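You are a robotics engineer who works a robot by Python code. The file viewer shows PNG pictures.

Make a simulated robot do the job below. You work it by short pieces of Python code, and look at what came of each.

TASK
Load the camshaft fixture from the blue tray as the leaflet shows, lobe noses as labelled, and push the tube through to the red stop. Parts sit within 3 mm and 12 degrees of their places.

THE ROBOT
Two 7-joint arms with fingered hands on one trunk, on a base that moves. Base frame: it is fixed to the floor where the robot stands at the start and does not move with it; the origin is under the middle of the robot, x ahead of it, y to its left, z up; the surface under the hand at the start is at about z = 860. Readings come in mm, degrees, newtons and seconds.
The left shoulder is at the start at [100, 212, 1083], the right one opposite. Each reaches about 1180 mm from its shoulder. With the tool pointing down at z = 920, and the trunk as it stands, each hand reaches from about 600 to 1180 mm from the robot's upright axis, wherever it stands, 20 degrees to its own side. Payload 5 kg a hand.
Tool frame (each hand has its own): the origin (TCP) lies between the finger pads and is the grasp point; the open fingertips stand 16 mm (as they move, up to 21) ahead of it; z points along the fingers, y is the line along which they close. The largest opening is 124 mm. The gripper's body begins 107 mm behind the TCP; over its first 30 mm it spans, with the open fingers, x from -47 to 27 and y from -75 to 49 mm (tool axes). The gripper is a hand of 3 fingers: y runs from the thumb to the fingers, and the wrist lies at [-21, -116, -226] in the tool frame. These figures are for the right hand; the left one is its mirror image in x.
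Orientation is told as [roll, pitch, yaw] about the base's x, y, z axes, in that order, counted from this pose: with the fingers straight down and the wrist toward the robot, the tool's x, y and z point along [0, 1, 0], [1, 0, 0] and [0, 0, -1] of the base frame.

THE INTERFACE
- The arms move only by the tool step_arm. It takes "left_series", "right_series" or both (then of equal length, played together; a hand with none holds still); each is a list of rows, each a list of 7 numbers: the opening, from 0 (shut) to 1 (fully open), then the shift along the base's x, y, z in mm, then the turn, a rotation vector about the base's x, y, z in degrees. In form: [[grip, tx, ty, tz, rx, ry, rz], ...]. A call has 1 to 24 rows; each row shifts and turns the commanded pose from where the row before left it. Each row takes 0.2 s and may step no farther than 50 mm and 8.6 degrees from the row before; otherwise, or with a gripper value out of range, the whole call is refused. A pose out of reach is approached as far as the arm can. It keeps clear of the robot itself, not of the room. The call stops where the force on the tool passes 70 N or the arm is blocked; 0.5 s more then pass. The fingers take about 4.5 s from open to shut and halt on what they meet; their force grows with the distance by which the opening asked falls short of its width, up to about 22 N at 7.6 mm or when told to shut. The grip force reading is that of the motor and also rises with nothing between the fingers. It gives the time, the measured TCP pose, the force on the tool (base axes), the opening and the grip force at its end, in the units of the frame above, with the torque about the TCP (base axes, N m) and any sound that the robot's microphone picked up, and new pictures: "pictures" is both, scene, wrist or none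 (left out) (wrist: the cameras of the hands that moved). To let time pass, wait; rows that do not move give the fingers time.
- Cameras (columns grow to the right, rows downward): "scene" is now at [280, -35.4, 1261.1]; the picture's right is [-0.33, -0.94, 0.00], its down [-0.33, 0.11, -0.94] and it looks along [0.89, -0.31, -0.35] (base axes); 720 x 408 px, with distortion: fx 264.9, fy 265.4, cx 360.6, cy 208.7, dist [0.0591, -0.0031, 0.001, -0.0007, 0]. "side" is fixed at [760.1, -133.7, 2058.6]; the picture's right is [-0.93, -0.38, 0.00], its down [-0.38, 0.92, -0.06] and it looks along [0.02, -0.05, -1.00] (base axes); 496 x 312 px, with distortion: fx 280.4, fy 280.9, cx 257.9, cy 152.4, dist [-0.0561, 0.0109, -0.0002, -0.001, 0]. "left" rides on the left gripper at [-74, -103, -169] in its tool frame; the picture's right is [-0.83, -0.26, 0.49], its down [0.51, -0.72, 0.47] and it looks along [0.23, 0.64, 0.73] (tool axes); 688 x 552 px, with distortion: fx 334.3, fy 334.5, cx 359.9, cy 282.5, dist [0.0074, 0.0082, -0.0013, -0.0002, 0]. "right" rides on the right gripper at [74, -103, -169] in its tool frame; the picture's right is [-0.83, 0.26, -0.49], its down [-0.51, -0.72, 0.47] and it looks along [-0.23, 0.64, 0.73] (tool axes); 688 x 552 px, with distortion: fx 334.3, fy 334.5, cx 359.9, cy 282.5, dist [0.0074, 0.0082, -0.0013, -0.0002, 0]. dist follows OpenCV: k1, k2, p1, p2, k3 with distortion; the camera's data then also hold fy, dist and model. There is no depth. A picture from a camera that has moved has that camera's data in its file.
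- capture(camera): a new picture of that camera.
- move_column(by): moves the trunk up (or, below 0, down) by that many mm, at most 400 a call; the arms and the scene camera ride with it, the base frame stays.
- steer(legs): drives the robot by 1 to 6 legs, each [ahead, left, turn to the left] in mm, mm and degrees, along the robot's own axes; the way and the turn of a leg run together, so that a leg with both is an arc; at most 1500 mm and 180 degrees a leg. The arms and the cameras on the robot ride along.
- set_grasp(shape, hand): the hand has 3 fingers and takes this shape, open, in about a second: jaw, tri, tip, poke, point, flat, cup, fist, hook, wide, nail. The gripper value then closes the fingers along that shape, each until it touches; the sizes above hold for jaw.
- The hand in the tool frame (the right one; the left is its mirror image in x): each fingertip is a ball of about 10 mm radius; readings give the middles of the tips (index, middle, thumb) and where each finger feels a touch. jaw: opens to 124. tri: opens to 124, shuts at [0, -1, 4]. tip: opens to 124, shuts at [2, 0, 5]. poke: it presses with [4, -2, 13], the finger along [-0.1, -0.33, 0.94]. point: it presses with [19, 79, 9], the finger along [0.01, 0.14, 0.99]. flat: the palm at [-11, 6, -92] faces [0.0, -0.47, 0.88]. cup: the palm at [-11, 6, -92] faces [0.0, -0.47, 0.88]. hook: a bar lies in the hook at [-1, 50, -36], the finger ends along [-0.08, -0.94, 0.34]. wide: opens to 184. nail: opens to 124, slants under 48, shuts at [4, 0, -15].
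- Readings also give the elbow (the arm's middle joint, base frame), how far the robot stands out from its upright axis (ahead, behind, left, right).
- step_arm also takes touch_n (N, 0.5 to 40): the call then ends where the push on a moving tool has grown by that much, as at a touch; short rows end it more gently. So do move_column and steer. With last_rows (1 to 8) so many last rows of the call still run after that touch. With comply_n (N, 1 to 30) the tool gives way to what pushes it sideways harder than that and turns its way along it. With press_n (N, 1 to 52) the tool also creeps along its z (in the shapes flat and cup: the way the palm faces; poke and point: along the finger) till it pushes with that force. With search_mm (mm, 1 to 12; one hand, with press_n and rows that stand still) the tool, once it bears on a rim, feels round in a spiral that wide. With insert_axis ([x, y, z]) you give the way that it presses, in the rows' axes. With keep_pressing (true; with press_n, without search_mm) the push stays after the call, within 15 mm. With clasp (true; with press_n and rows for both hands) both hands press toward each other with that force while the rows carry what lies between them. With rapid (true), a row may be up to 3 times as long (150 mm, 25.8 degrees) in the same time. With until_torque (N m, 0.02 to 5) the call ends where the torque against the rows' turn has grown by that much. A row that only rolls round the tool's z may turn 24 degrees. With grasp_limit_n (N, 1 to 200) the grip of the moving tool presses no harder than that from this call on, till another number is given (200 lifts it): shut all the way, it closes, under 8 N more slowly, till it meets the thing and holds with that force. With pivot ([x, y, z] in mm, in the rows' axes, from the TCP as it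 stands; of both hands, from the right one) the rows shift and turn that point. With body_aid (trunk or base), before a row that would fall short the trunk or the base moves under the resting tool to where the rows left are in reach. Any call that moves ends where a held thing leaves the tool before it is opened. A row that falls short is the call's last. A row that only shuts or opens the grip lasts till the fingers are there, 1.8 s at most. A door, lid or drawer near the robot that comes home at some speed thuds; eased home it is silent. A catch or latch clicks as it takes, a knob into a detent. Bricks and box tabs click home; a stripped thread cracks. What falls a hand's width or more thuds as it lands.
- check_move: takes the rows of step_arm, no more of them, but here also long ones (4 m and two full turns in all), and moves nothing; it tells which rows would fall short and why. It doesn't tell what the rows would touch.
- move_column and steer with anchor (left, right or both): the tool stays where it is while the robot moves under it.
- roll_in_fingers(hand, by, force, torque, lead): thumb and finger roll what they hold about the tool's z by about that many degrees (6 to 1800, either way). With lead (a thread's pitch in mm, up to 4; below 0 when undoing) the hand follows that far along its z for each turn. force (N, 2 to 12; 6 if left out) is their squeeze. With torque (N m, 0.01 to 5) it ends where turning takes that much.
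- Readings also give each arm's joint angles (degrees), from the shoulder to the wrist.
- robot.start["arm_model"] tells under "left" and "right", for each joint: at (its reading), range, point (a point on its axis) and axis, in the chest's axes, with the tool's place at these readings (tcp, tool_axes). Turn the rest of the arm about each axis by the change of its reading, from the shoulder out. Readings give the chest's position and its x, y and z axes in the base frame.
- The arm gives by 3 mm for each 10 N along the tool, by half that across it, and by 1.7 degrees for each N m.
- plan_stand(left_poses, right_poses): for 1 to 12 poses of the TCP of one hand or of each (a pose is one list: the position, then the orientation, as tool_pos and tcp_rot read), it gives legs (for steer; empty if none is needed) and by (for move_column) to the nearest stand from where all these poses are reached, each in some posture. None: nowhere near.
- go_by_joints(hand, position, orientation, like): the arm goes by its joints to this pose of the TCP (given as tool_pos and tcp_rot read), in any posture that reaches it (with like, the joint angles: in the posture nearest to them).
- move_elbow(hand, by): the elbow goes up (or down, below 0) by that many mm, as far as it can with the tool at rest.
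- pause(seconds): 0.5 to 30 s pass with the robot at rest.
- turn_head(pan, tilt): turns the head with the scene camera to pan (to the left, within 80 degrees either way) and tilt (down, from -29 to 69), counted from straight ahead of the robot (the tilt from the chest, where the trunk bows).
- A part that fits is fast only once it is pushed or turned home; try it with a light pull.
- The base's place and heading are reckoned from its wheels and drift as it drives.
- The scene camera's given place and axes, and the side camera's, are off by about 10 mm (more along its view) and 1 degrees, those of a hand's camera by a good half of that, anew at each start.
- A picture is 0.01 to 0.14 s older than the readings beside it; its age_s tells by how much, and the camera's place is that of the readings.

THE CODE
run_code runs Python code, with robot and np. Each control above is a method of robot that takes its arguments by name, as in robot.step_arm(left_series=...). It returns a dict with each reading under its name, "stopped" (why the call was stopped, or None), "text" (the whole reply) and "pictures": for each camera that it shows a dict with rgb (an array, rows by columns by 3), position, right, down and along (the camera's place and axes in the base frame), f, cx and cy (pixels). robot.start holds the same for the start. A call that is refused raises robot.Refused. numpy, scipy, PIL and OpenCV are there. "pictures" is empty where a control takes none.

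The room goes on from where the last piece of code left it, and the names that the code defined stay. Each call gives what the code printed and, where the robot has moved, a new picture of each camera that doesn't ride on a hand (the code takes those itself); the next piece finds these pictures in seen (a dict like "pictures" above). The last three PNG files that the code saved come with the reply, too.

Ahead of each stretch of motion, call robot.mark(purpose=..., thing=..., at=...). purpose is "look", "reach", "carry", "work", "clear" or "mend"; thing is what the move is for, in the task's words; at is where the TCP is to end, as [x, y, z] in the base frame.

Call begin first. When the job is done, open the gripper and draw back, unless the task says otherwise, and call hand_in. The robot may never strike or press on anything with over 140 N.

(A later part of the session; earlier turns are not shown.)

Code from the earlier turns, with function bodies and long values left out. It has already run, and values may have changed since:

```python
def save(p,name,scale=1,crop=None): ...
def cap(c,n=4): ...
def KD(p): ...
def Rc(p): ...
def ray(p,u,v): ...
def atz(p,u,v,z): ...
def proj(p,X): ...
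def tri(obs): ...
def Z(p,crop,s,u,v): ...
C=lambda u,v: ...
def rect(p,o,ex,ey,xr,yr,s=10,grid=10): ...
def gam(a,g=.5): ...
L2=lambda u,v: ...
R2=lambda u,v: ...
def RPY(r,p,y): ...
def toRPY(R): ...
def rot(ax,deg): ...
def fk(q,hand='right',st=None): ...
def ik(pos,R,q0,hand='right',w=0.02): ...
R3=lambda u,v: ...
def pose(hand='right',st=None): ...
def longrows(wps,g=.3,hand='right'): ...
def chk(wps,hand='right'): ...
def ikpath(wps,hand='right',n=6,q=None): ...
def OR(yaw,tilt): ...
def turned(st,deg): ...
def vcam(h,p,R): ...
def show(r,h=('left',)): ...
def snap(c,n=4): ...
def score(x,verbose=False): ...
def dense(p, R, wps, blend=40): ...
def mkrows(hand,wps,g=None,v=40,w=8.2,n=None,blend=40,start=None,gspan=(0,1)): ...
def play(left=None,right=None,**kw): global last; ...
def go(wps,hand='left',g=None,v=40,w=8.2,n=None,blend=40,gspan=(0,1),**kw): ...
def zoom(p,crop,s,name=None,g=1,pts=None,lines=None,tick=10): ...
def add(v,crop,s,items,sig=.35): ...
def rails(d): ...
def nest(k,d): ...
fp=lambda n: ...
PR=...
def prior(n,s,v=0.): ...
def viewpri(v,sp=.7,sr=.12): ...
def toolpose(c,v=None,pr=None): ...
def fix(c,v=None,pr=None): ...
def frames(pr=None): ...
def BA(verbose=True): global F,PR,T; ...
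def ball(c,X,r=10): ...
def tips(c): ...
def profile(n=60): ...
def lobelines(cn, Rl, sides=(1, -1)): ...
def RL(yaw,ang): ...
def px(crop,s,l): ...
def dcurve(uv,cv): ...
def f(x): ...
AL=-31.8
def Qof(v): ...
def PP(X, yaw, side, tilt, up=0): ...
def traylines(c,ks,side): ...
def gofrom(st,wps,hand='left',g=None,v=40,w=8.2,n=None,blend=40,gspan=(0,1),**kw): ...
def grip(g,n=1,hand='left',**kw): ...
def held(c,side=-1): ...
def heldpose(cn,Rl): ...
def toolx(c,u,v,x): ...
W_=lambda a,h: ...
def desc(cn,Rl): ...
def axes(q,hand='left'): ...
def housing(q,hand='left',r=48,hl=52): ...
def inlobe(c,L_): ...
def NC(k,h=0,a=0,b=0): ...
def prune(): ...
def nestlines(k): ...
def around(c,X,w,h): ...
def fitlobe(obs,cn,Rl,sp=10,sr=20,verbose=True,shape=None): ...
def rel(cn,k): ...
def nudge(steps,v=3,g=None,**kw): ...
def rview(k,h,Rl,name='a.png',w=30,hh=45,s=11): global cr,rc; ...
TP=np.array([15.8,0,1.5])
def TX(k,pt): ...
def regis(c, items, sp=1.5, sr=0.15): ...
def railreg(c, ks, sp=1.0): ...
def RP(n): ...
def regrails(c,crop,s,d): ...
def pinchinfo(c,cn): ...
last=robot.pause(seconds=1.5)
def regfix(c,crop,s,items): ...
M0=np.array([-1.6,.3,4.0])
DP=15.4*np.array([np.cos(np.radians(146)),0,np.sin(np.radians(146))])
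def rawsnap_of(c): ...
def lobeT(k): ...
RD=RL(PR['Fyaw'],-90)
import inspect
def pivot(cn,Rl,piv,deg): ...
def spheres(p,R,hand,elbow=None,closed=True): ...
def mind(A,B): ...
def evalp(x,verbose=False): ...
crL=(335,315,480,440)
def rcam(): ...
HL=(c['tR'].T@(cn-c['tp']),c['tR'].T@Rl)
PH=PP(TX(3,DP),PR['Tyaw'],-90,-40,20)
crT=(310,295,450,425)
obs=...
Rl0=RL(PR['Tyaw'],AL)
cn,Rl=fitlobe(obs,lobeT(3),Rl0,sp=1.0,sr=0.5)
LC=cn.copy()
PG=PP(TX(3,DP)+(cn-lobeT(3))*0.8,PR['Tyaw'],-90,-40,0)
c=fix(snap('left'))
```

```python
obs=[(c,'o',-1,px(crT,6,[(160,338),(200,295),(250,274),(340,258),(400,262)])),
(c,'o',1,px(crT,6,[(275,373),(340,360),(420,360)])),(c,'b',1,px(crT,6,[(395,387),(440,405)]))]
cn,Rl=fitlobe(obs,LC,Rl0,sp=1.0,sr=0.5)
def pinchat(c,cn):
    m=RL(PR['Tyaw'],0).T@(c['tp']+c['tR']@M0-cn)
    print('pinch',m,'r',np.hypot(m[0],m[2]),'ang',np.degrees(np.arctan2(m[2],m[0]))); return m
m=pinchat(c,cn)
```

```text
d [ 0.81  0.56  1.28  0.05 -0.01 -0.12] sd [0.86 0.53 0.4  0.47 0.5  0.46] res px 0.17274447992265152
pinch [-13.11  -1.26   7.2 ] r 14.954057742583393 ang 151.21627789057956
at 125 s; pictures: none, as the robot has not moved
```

```python
nudge([(-0.1,1.0,0.7)],v=3)
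grip(0.05,1)
c=fix(snap('left')); pinchinfo(c,cn)
t=last['left_touch']
if t[0] is not None and t[2] is not None and last['left_opening']>5:
    p,R=pose('left')
    robot.mark(purpose="carry",thing="lobe into the near NOSES DOWN nest",at=[float(v) for v in NC(3,20)])
    go([(p+[0,0,20],R),(p+[-5,-3,58],R)],v=7)
c=fix(snap('left'))
zoom(c,crT,6,'a.png',g=0.7,lines=held(c,1))
zoom(c,crT,6,'b.png',g=0.7)
```

```text
t 125.2 stopped None base [0.5, -0.1, -20.4]
left [912.8, 14.0, 894.8] [39.8, -7.1, -86.0] F [0.0, -0.6, -0.1] T [-0.01, -0.02, 0.0] open 16.0 gf 0.0 tips [[-1.9, 18.5, 5.6], [12.7, -3.5, -56.7], [-0.6, -18.4, 4.1]] q [145.6, 67.0, -115.6, 106.4, 76.4, -24.1, -26.9] elbow [512.9, 492.9, 1138.7]
{"left joints allow a turn about the tool's z of": [190.0, 0.0]}
t 126.3 stopped None base [0.5, -0.1, -20.4]
left [912.9, 13.9, 894.5] [39.8, -7.1, -86.0] F [0.2, -0.1, -0.5] T [-0.01, 0.03, 0.0] open 10.2 gf 11.9 tips [[-3.9, 14.0, 5.4], [12.4, -4.5, -64.2], [-0.2, -13.1, 2.5]] q [145.6, 67.0, -115.6, 106.3, 76.3, -24.1, -26.9] elbow [512.9, 492.9, 1139.1]
{'left_mean force': [-0.05, 0.14, -0.18], 'left_touch': [[-1.9, 7.0, 4.2], None, [-0.3, -4.6, 3.9]], 'right_mean force': [0.04, -0.17, 0.03], "left joints allow a turn about the tool's z of": [190.0, 0.0]}
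touch [-13.71  -6.25   8.51] touch-mid [ 2.  -7.  -1.2]
touch [-12.99   5.44   8.31] touch-mid [-0.1  8.5  1.4]
t 129.0 stopped None base [0.6, -0.1, -20.4]
left [909.3, 11.3, 952.4] [39.7, -7.1, -86.0] F [-0.5, 0.3, -0.9] T [0.0, 0.0, 0.0] open 9.3 gf 10.5 tips [[-3.0, 12.6, 4.6], [13.1, -3.1, -71.3], [-0.5, -13.7, 2.9]] q [149.6, 67.3, -113.1, 107.0, 82.0, -29.5, -29.8] elbow [507.2, 493.8, 1149.0]
{'left_touch': [[-2.3, 6.0, 4.0], None, [-1.4, -5.8, 4.2]], "left joints allow a turn about the tool's z of": [180.0, -170.0]}
at 129 s; pictures: scene, side, a.png, b.png
```

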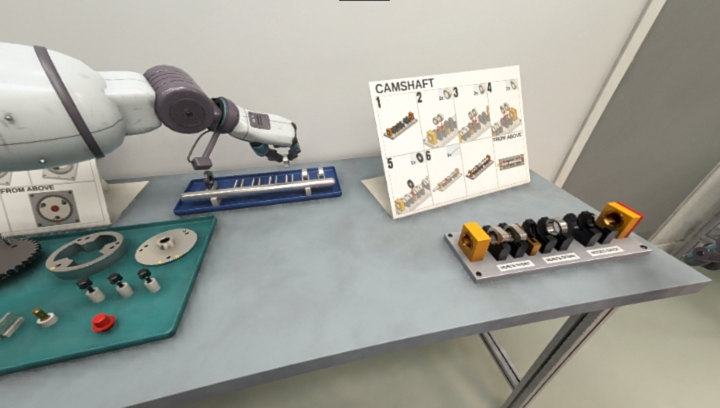

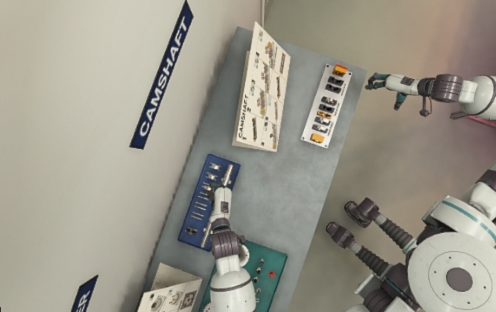

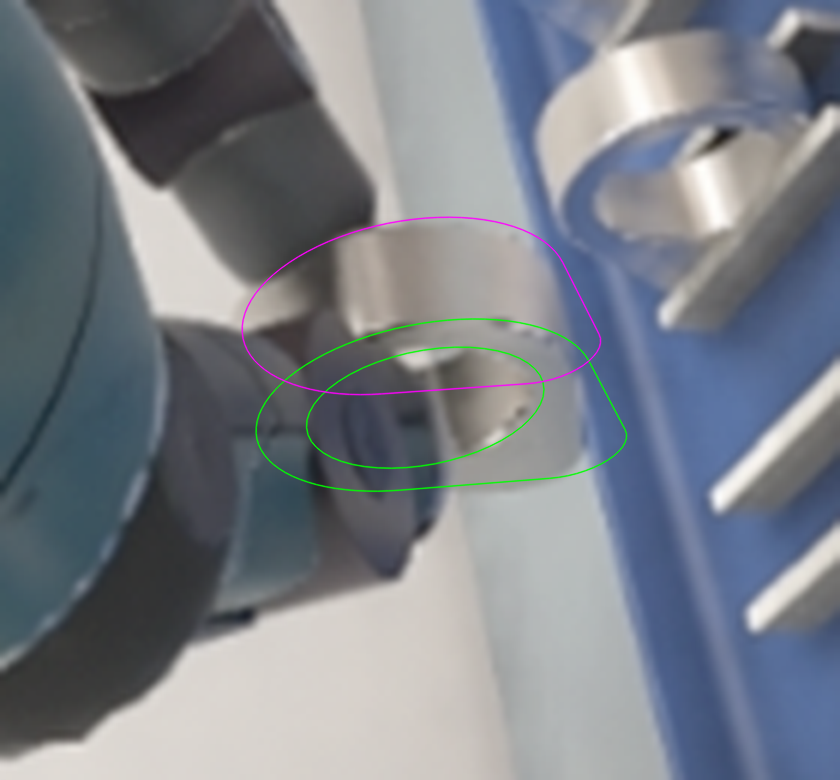

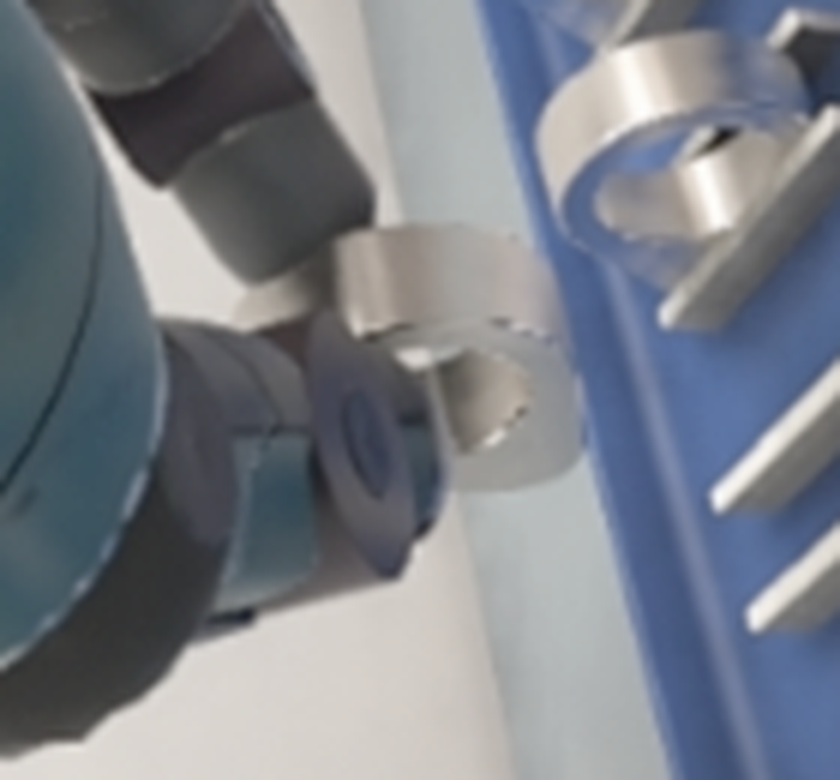

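```python
obs=[(c,'o',-1,px(crT,6,[(238,308),(280,275),(345,237),(420,225),(490,232),(540,255)])),
(c,'o',1,px(crT,6,[(375,336),(450,322),(520,328),(560,350),(580,400),(584,445),(545,482),(470,491)])),
(c,'b',1,px(crT,6,[(400,351),(470,349),(515,365),(530,392),(505,432),(470,451)]))]
cn,Rl=fitlobe(obs,c['tp']+c['tR']@HL[0],c['tR']@HL[1],sp=3,sr=10); desc(cn,Rl); pinchinfo(c,cn)
zoom(c,crT,6,'a.png',g=0.7,lines=lobelines(cn,Rl))
HLn=(c['tR'].T@(cn-c['tp']),c['tR'].T@Rl); print(HLn[0])
```

```text
d [  4.24  -1.9   -0.68  -0.71 -10.72  -0.66] sd [1.3  0.81 0.81 0.9  1.05 0.7 ] res px 0.27533441261002173
centre [920.62   9.01 933.06] yaw 2.5 lean -1.3 nose -60.2 lowest 908.5
touch [-9.57 -4.84 15.47] touch-mid [ 0.7 -6.6 -0.6]
touch [-9.07  6.93 14.41] touch-mid [-0.9  7.9  1.3]
[-4.27 -0.49 21.57]
at 129 s; pictures: a.png
```

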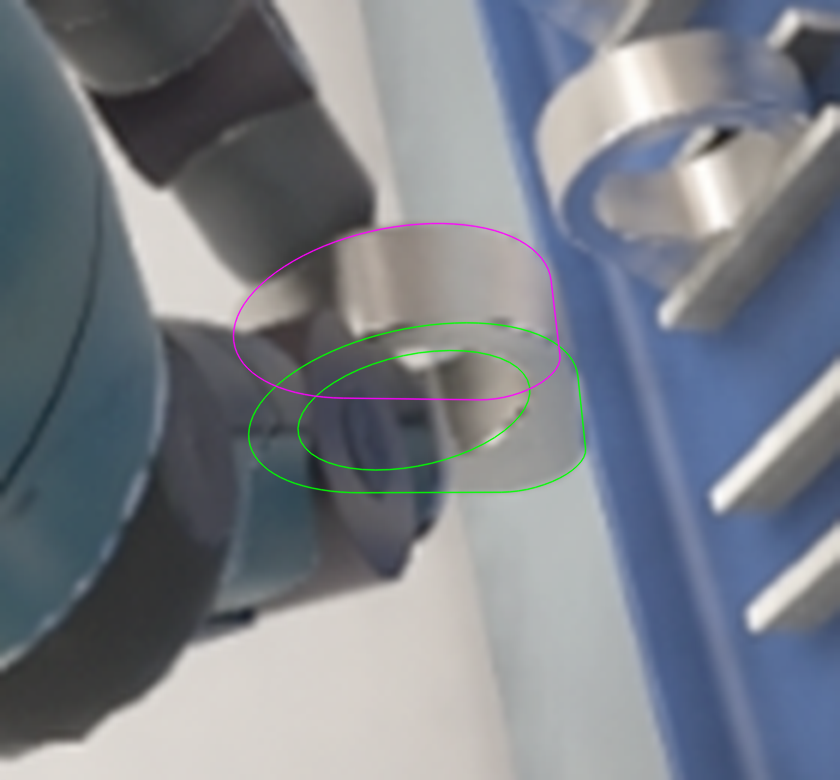

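```python
def slide(HLn,c,ty=-2.4):
    cp_=c['tR'].T@(c['position']-c['tp']); u=HLn[0]-cp_; u/=np.linalg.norm(u)
    return (HLn[0]+u*(ty-HLn[0][1])/u[1],HLn[1])
HL=slide(HLn,c); print(HL[0])
P2=heldpose(NC(3,66),RD); P3=heldpose(NC(3,23),RD)
p,R=pose('left')
robot.mark(purpose="carry",thing="lobe into the near NOSES DOWN nest",at=[float(v) for v in heldpose(NC(3,0),RD)[0]])
go([(np.array([840,-15,990.]),R),(np.array([625,-190,1005.]),P2[1]),(np.array([590,-385,1002.]),P2[1]),P2,P3],v=42,blend=35)
c=fix(snap('left')); rc=rcam()
crR3=(185,70,285,200)
zoom(rc,crR3,8,'b.png',g=0.6,lines=nestlines(3)+lobelines(NC(3,23),RD))
zoom(rc,crR3,8,'a.png',g=0.6)
zoom(c,crL,6,'c.png',g=0.7,lines=nestlines(3)+nestlines(4)+lobelines(NC(3,23),RD)+lobelines(NC(4,0),RD))
```

```text
[-5.52 -2.4  18.02]
t 133.3 stopped None base [0.6, -0.1, -20.4]
left [591.4, -476.5, 946.2] [9.9, -4.3, -83.1] F [0.6, 0.3, 0.0] T [0.01, 0.01, -0.01] open 7.7 gf 4.9 tips [[-2.6, 14.4, 5.9], [13.1, -3.1, -71.3], [-0.5, -13.7, 2.9]] q [144.0, 14.7, -99.8, 99.7, 77.6, -48.1, 29.3] elbow [618.0, 84.6, 1214.7]
{'left_touch': [[-2.4, 7.1, 4.3], None, [-0.4, -4.9, 4.1]], "left joints allow a turn about the tool's z of": [180.0, -170.0]}
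at 133 s; pictures: scene, side, b.png, a.png, c.png
```

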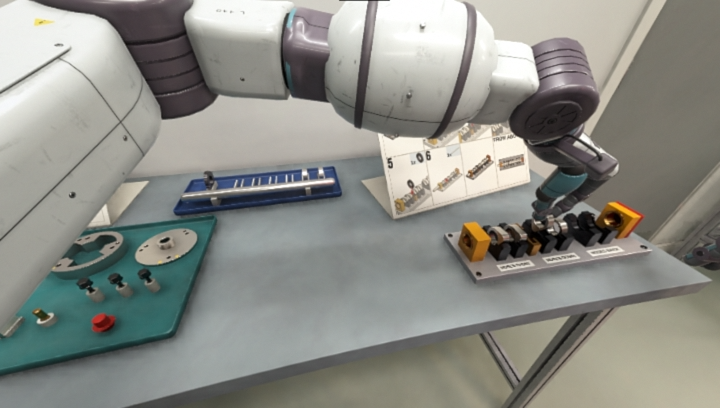

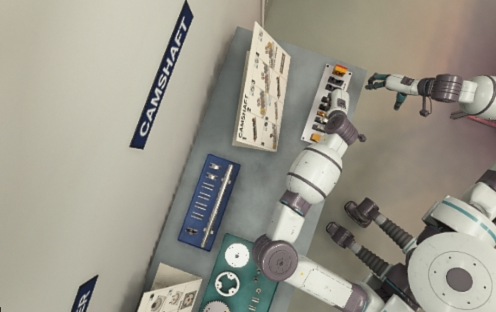

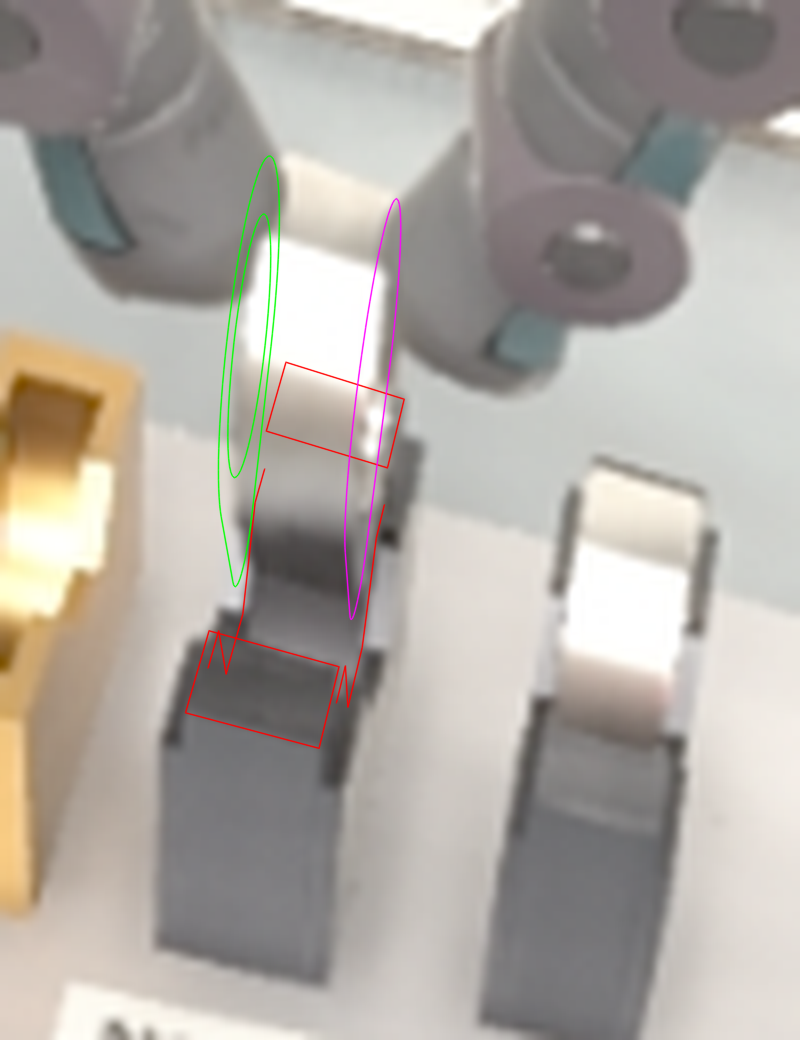

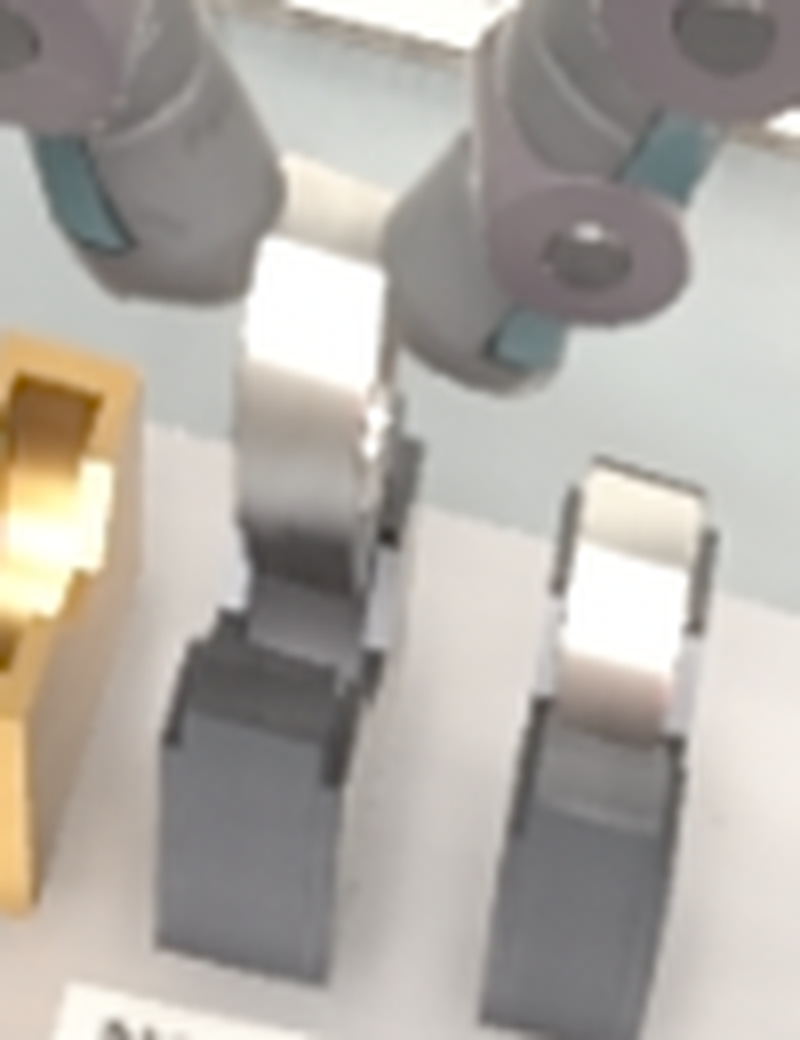

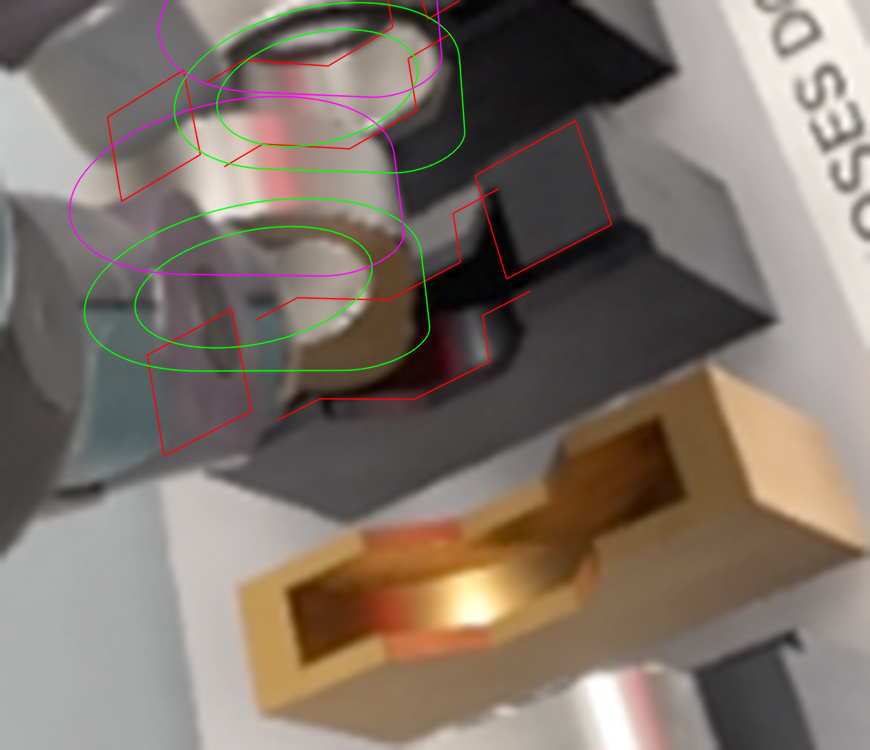

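```python
c=fix(snap('left')); rc=rcam()
print(c['tp'])
zoom(c,crL,6,'c.png',g=0.6)
zoom(c,crL,6,'b.png',g=0.6,lines=nestlines(3)+nestlines(4)+lobelines(NC(4,0),RD))
zoom(rc,crR3,8,'a.png',g=0.9)
```

```text
[ 591.72 -477.13  945.74]
at 133 s; pictures: c.png, b.png, a.png
```

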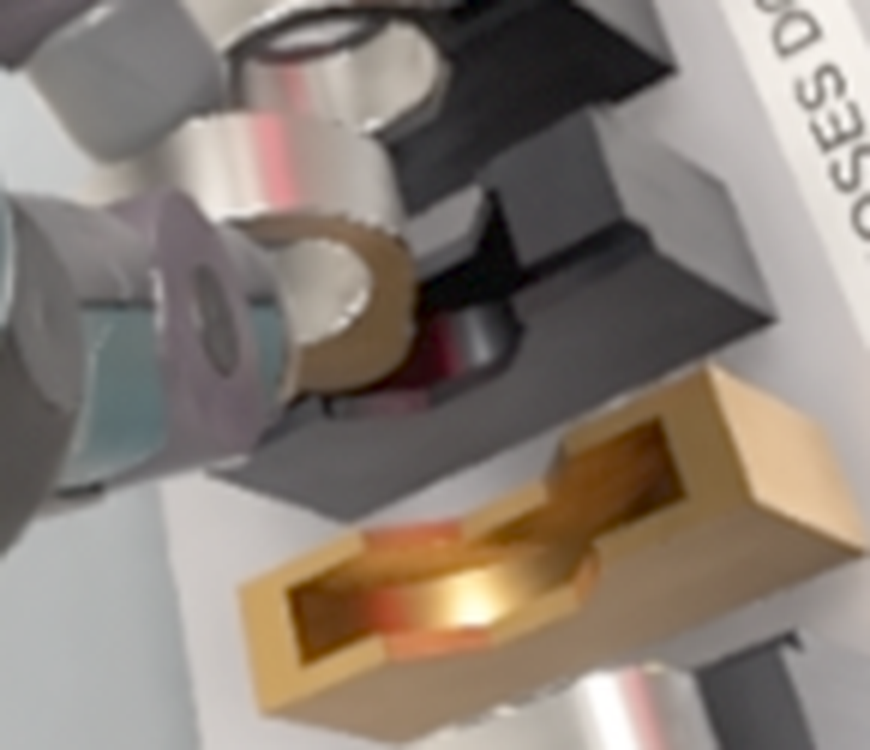

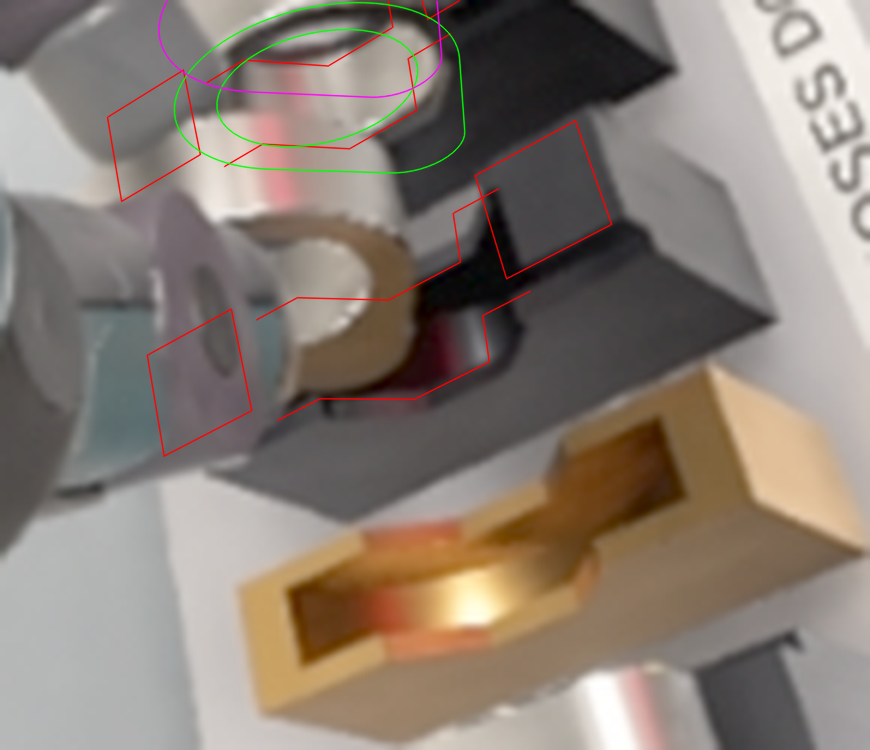

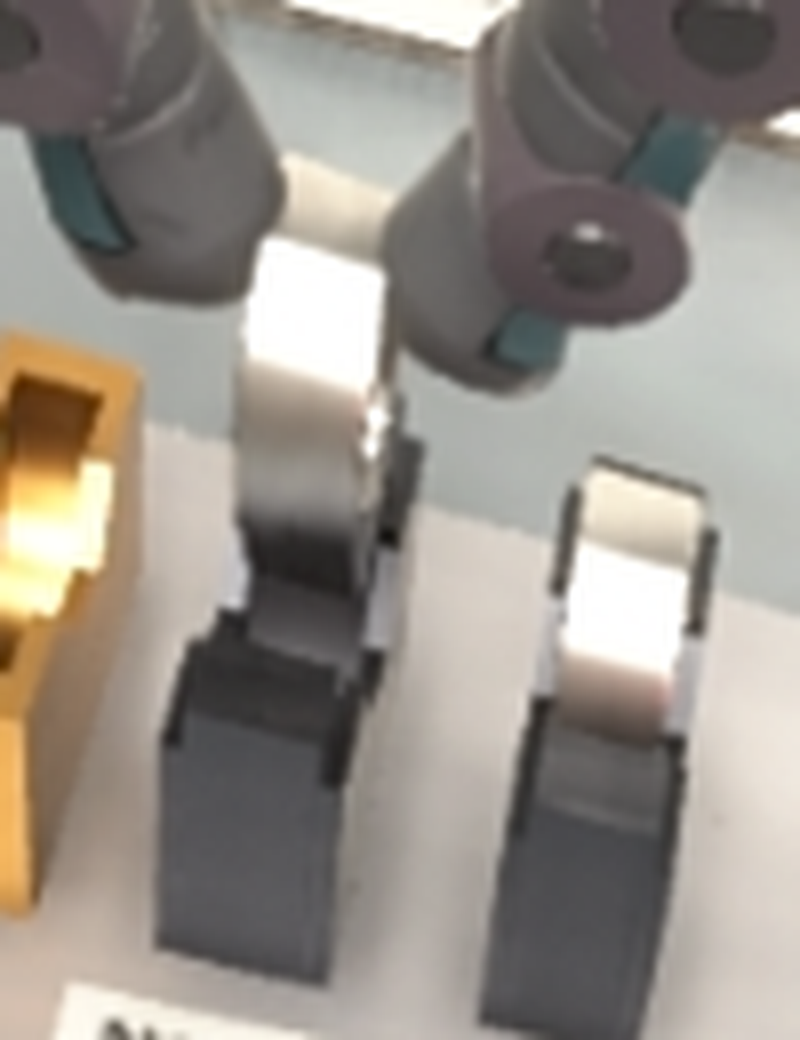

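```python
its=nest(3,{'-A,W,0':(775,320),'-A,-W,0':(722,178),'A,W,0':(352,522),'-A,w,H':(622,218),'-A,-w,H':(588,112),'-ad,w,H':(520,270)})+nest(4,{'-A,W,0':(678,70)})
c2=regfix(c,crL,6,its)
obs=[(c2,'o',-1,px(crL,6,[(85,190),(125,158),(190,122),(260,112),(330,122),(375,145)])),
(c2,'o',1,px(crL,6,[(235,221),(300,213),(360,222),(400,245),(416,295),(408,350),(370,385),(315,391)])),
(c2,'b',1,px(crL,6,[(280,243),(330,241),(362,262),(370,290),(345,325),(310,343)])),
(rc,'h',1,px(crR3,8,[(245,300),(237,380),(234,450),(238,520)])),
(rc,'h',-1,px(crR3,8,[(394,370),(386,450),(374,530)]))]
cn,Rl=fitlobe(obs,NC(3,23),RD,sp=3,sr=8); desc(cn,Rl); print(rel(cn,3)); pinchinfo(c2,cn)
print(c2['tR'].T@(cn-c2['tp']),HL[0],c2['tp'],c['tp'])
zoom(c2,crL,6,'b.png',g=0.6,lines=nestlines(3)+nestlines(4)+lobelines(NC(4,0),RD)+lobelines(cn,Rl))
zoom(rc,crR3,8,'a.png',g=0.6,lines=nestlines(3)+lobelines(cn,Rl))
```

```text
regis [ 0.98  1.04  1.54  0.12 -0.12  0.02] 0.27023228326865883
d [ 4.63 -0.23 -3.41 -0.37 -6.7   0.97] sd [0.17 0.13 0.24 0.59 0.97 0.42] res px 0.30811703658705086
centre [ 594.27 -476.86  924.76] yaw 2.9 lean 0.9 nose -83.3 lowest 897.7
[ 4.62 -0.43 19.59]
touch [-2.56 -6.68 18.39] touch-mid [ 0.2 -7.3 -1.6]
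touch [-1.56  5.45 18.07] touch-mid [0.1 8.8 1.2]
[-2.5  -0.66 22.44] [-5.52 -2.4  18.02] [ 592.7  -476.09  947.28] [ 591.72 -477.13  945.74]
at 133 s; pictures: b.png, a.png
```

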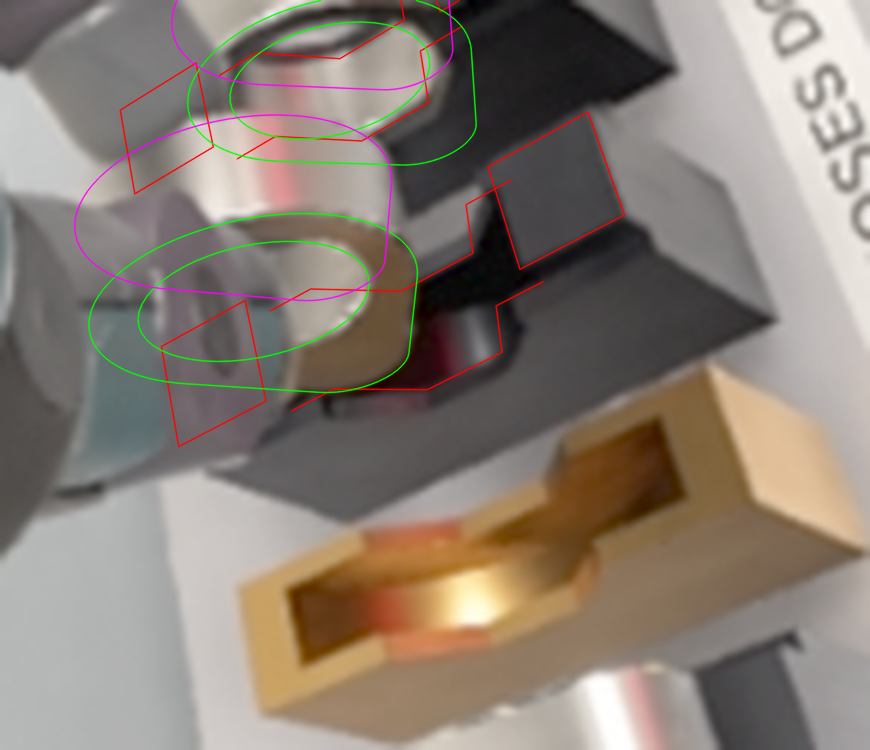

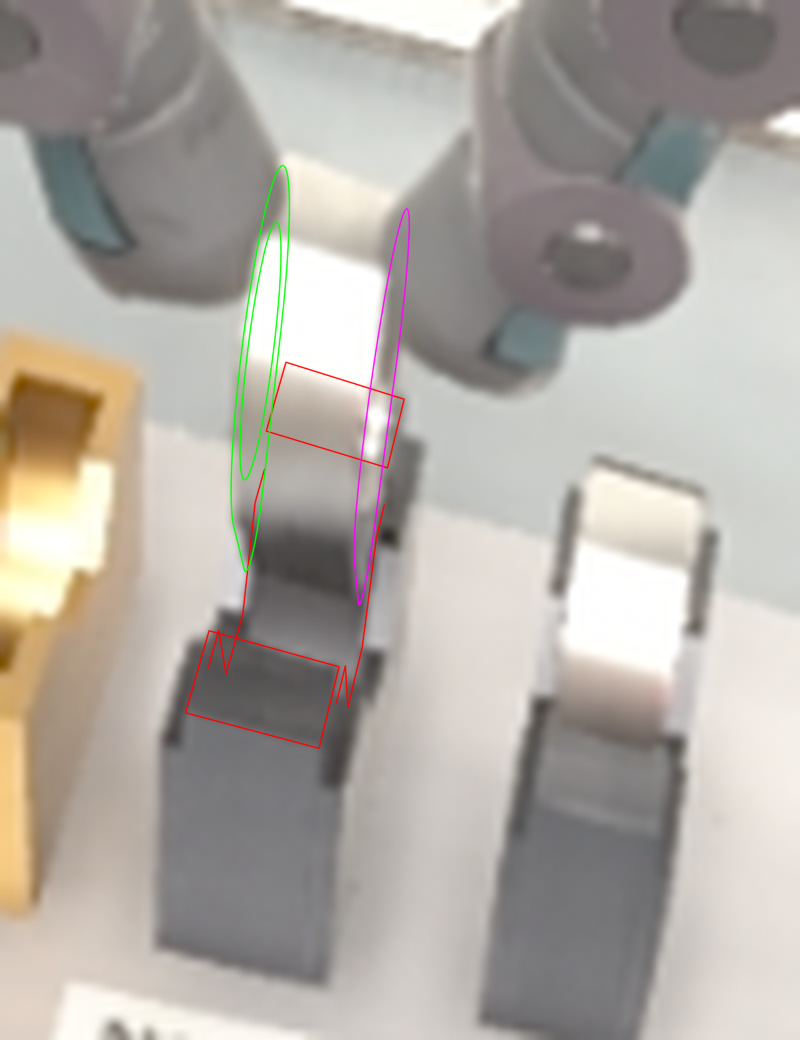

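```python
cn=cn+np.array([-0.7,0,0.8])
HL=(c2['tR'].T@(cn-c2['tp']),c2['tR'].T@Rl)
RD2=RL(PR['Fyaw'],-88)
gofrom((c2['tp'],c2['tR']),[heldpose(NC(3,14.5),RD2)],v=3,w=2,touch_n=3)
c=fix(snap('left')); rc=rcam()
zoom(c,crL,6,'b.png',g=0.6,lines=nestlines(3)+lobelines(NC(3,14.5),RD2))
zoom(rc,crR3,8,'a.png',g=0.6,lines=nestlines(3)+lobelines(NC(3,14.5),RD2))
zoom(rc,crR3,8,'c.png',g=0.6)
```

```text
t 134.8 stopped None base [0.5, -0.2, -20.4]
left [589.6, -476.5, 939.8] [5.2, -4.9, -83.1] F [0.5, 0.6, -0.6] T [0.0, -0.01, 0.02] open 8.3 gf 8.5 tips [[-2.6, 14.4, 5.9], [13.1, -3.1, -71.3], [-0.2, -13.5, 2.7]] q [141.7, 15.9, -98.5, 98.9, 81.1, -46.4, 27.0] elbow [630.1, 96.5, 1196.4]
{'left_touch': [[-1.9, 7.0, 5.1], None, [-1.3, -4.9, 3.7]], "left joints allow a turn about the tool's z of": [180.0, -160.0]}
at 135 s; pictures: scene, side, b.png, a.png, c.png
```

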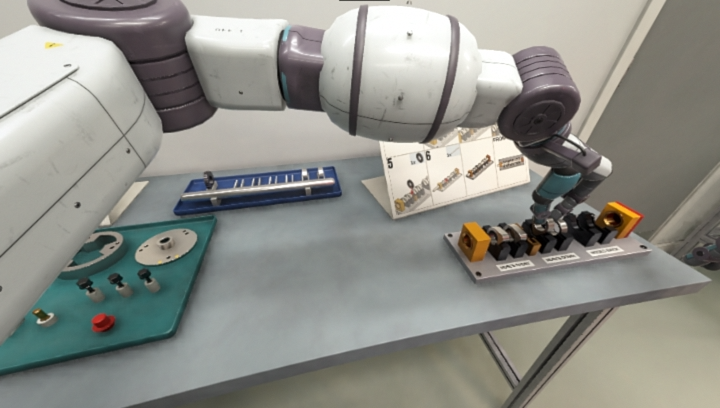

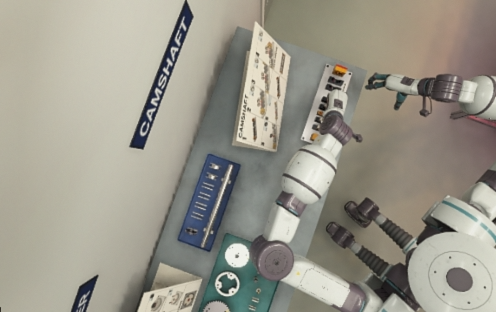

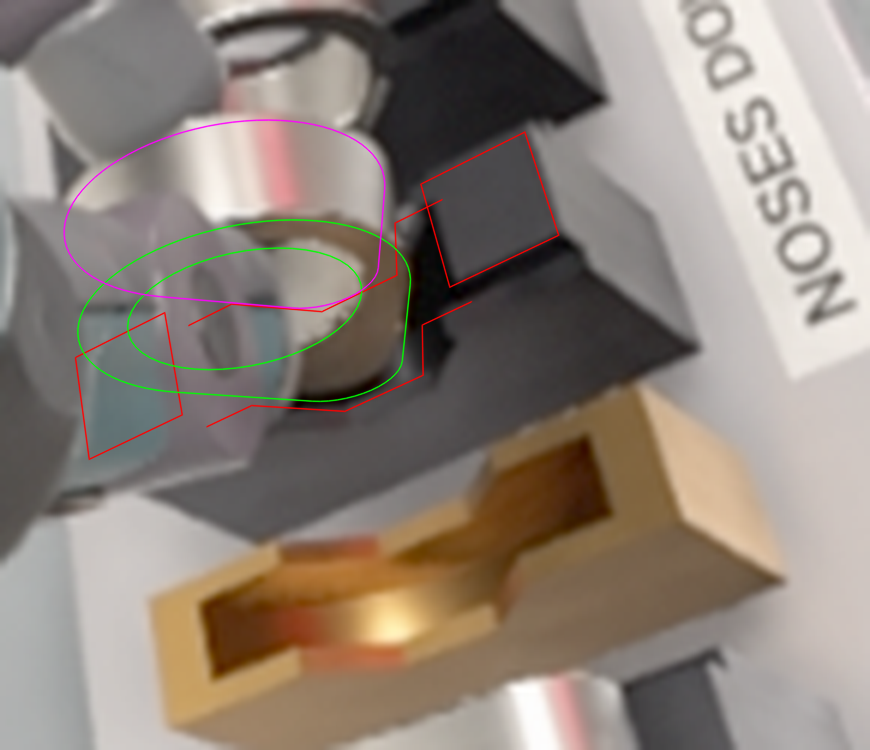

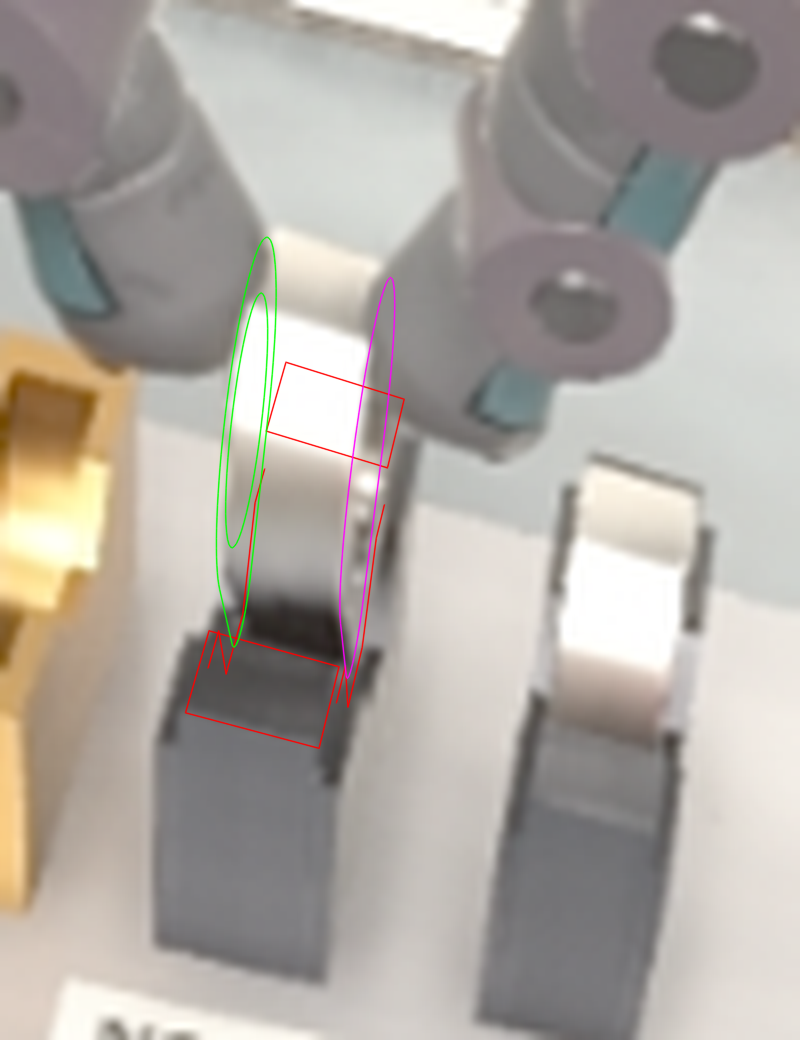

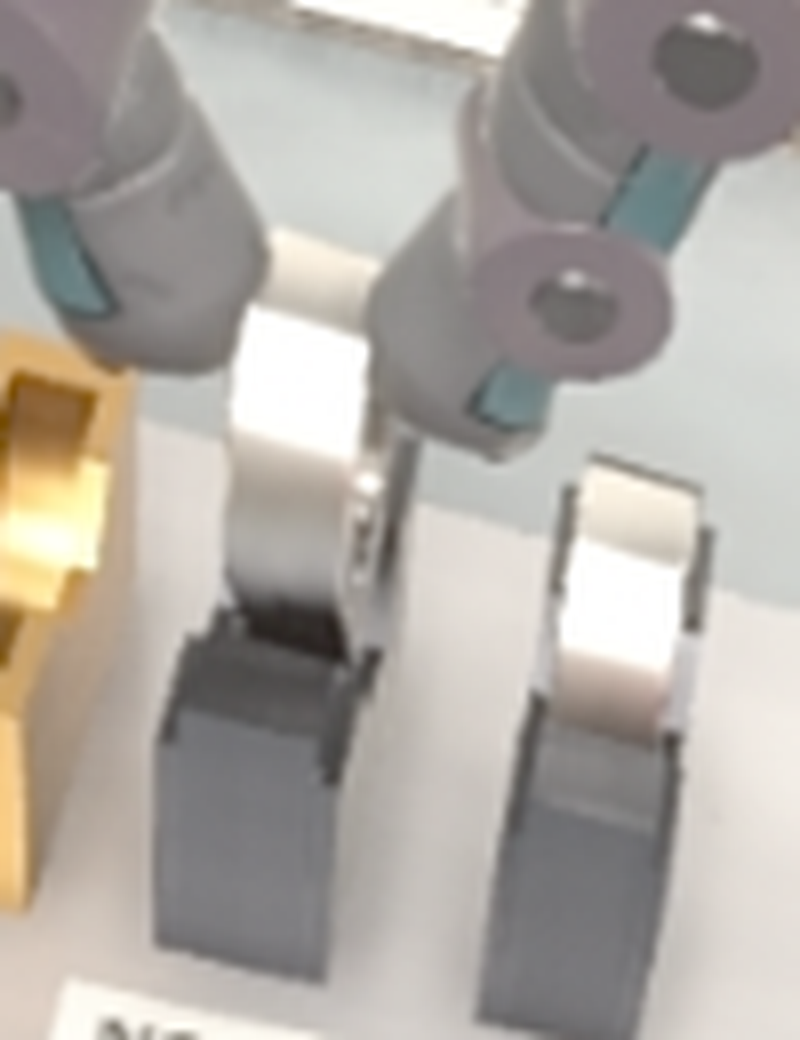

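```python
nudge([(0,0.55,-1.0),(0,0.55,-14)],v=2,touch_n=3)
c=fix(snap('left')); rc=rcam()
zoom(c,crL,6,'b.png',g=0.6,lines=nestlines(3)+lobelines(NC(3,0),RD))
zoom(rc,crR3,8,'a.png',g=0.6,lines=nestlines(3)+lobelines(NC(3,0),RD))
```

```text
t 137.3 stopped None base [0.5, -0.1, -20.4]
left [590.0, -476.7, 927.2] [5.2, -4.9, -83.1] F [-0.9, 1.2, 0.0] T [0.01, -0.01, 0.0] open 7.5 gf 4.0 tips [[-2.6, 14.4, 5.9], [13.3, -4.0, -69.0], [0.8, -13.3, 3.9]] q [140.7, 15.8, -98.9, 99.1, 79.6, -45.9, 27.7] elbow [626.5, 94.7, 1190.2]
{'left_touch': [[-0.7, 5.6, 5.6], None, [-0.4, -5.5, 4.1]], "left joints allow a turn about the tool's z of": [180.0, -160.0]}
at 137 s; pictures: scene, side, b.png, a.png
```

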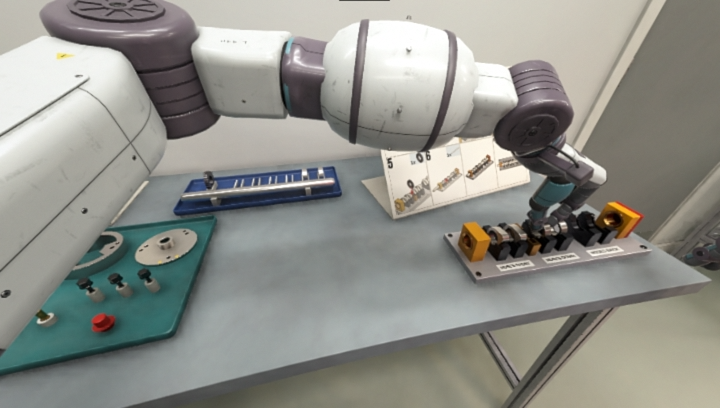

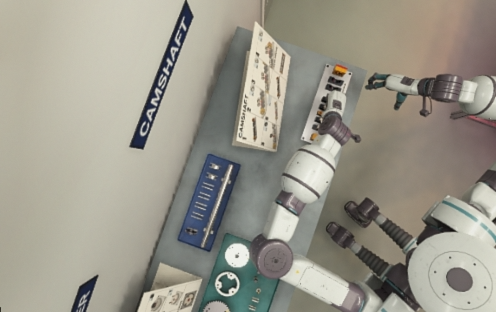

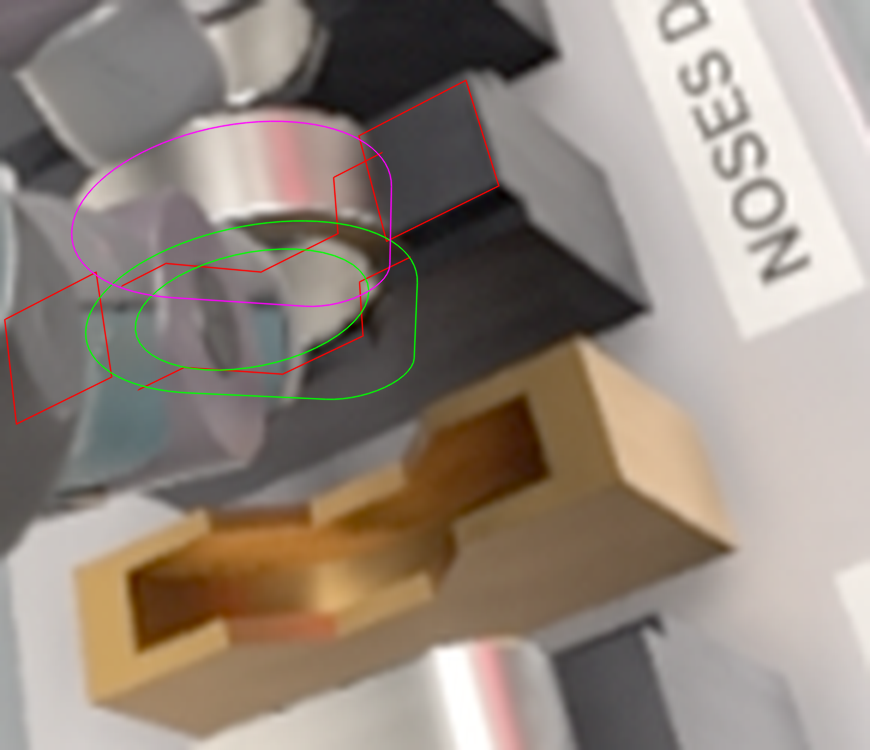

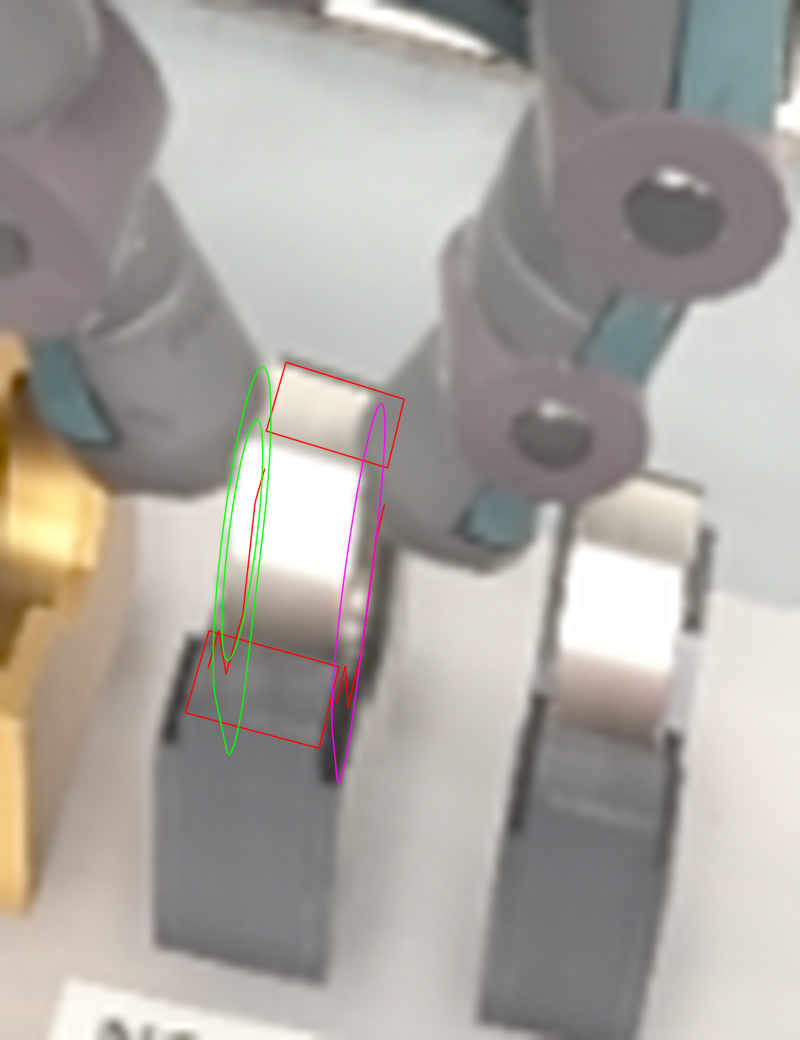

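```python
def onplane(cm,uv,p0,n):
    o=cm['position']; dd=ray(cm,uv); dd=np.array(dd).reshape(-1,3)[-1]
    return o+dd*((p0-o)@n)/(dd@n)
for nm,uv in (('DIP',(555,430)),('PIP',(675,210)),('DIPedge',(648,440)),('PIPedge',(790,220))):
    X=onplane(rc,px(crR3,8,[uv])[0],c['tp']+c['tR']@np.array([-11.5,0,0]),c['tR'][:,0])
    print(nm,c['tR'].T@(X-c['tp']),rel(X,3))
be,G_,Hg=PR['be'],PR['G'],PR['Hg']
blk=[np.array([F(-G_,be,0),F(-G_,be,Hg),F(G_,be,Hg),F(G_,be,0)])]
print(type(nestlines(3)[0]),len(nestlines(3)[0]))
ll=nestlines(5)+nestlines(6)
ll=ll+[(blk[0],ll[0][1])] if isinstance(ll[0],tuple) else ll+blk
zoom(rc,(295,135,425,235),7,'a.png',g=0.7,lines=ll)
for k in (4,5):
    PG=PP(TX(k,TP),PR['Tyaw'],-90,3,0); S_=spheres(*PG,'left')
    print(PG[0],toRPY(PG[1]),'xmax',max(S_[:,0]+S_[:,3])); ikpath([(np.array([700,-150,1000.]),PG[1]),PG],'left')
sd=seen['side']
print([atz(sd,uv,859) for uv in ((238,28),(205,115),(175,195),(140,285))])
```

```text
Traceback (most recent call last):
  File "code97", line 5, in <module>
    X=onplane(rc,px(crR3,8,[uv])[0],c['tp']+c['tR']@np.array([-11.5,0,0]),c['tR'][:,0])
  File "code97", line 2, in onplane
    o=cm['position']; dd=ray(cm,uv); dd=np.array(dd).reshape(-1,3)[-1]
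                         ~~~^^^^^^^
TypeError: ray() missing 1 required positional argument: 'v'
at 137 s; pictures: none, as the robot has not moved
```

```python
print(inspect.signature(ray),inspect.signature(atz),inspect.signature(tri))
def onplane(cm,uv,p0,n):
    o=np.array(cm['position'],float); dd=ray(cm,*uv); dd=np.array(dd).reshape(-1,3)[-1]
    return o+dd*((p0-o)@n)/(dd@n)
for nm,uv in (('DIP',(555,430)),('PIP',(675,210)),('DIPedge',(648,440)),('PIPedge',(790,220))):
    X=onplane(rc,px(crR3,8,[uv])[0],c['tp']+c['tR']@np.array([-11.5,0,0]),c['tR'][:,0])
    print(nm,c['tR'].T@(X-c['tp']),rel(X,3))
be,G_,Hg=PR['be'],PR['G'],PR['Hg']
blk=[np.array([F(-G_,be,0),F(-G_,be,Hg),F(G_,be,Hg),F(G_,be,0)])]
ll=nestlines(5)+nestlines(6)
ll=ll+[(blk[0],ll[0][1])] if isinstance(ll[0],tuple) else ll+blk
zoom(rc,(295,135,425,235),7,'a.png',g=0.7,lines=ll)
for k in (4,5):
    PG=PP(TX(k,TP),PR['Tyaw'],-90,3,0); S_=spheres(*PG,'left')
    print(PG[0],toRPY(PG[1]),'xmax',max(S_[:,0]+S_[:,3])); ikpath([(np.array([700,-150,1000.]),PG[1]),PG],'left')
sd=seen['side']
print([onplane(sd,uv,np.array([0,0,859.]),np.array([0,0,1.])) for uv in ((238,28),(205,115),(175,195),(140,285))])
```

```text
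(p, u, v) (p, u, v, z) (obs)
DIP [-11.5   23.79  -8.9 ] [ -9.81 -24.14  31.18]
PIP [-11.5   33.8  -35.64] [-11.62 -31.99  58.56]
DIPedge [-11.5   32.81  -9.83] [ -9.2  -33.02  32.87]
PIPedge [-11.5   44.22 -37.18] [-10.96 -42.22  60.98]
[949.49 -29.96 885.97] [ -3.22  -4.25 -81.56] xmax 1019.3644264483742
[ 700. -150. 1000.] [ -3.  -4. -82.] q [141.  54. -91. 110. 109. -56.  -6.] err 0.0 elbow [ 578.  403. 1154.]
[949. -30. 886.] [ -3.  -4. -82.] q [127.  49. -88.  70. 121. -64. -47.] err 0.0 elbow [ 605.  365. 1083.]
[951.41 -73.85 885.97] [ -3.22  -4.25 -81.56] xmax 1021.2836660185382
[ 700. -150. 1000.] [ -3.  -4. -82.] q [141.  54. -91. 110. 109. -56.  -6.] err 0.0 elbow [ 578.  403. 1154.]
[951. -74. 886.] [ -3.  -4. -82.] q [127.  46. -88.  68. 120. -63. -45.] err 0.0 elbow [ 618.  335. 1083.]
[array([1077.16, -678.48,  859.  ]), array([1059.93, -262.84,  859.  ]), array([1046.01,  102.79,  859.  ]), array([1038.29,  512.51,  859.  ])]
at 137 s; pictures: a.png
```

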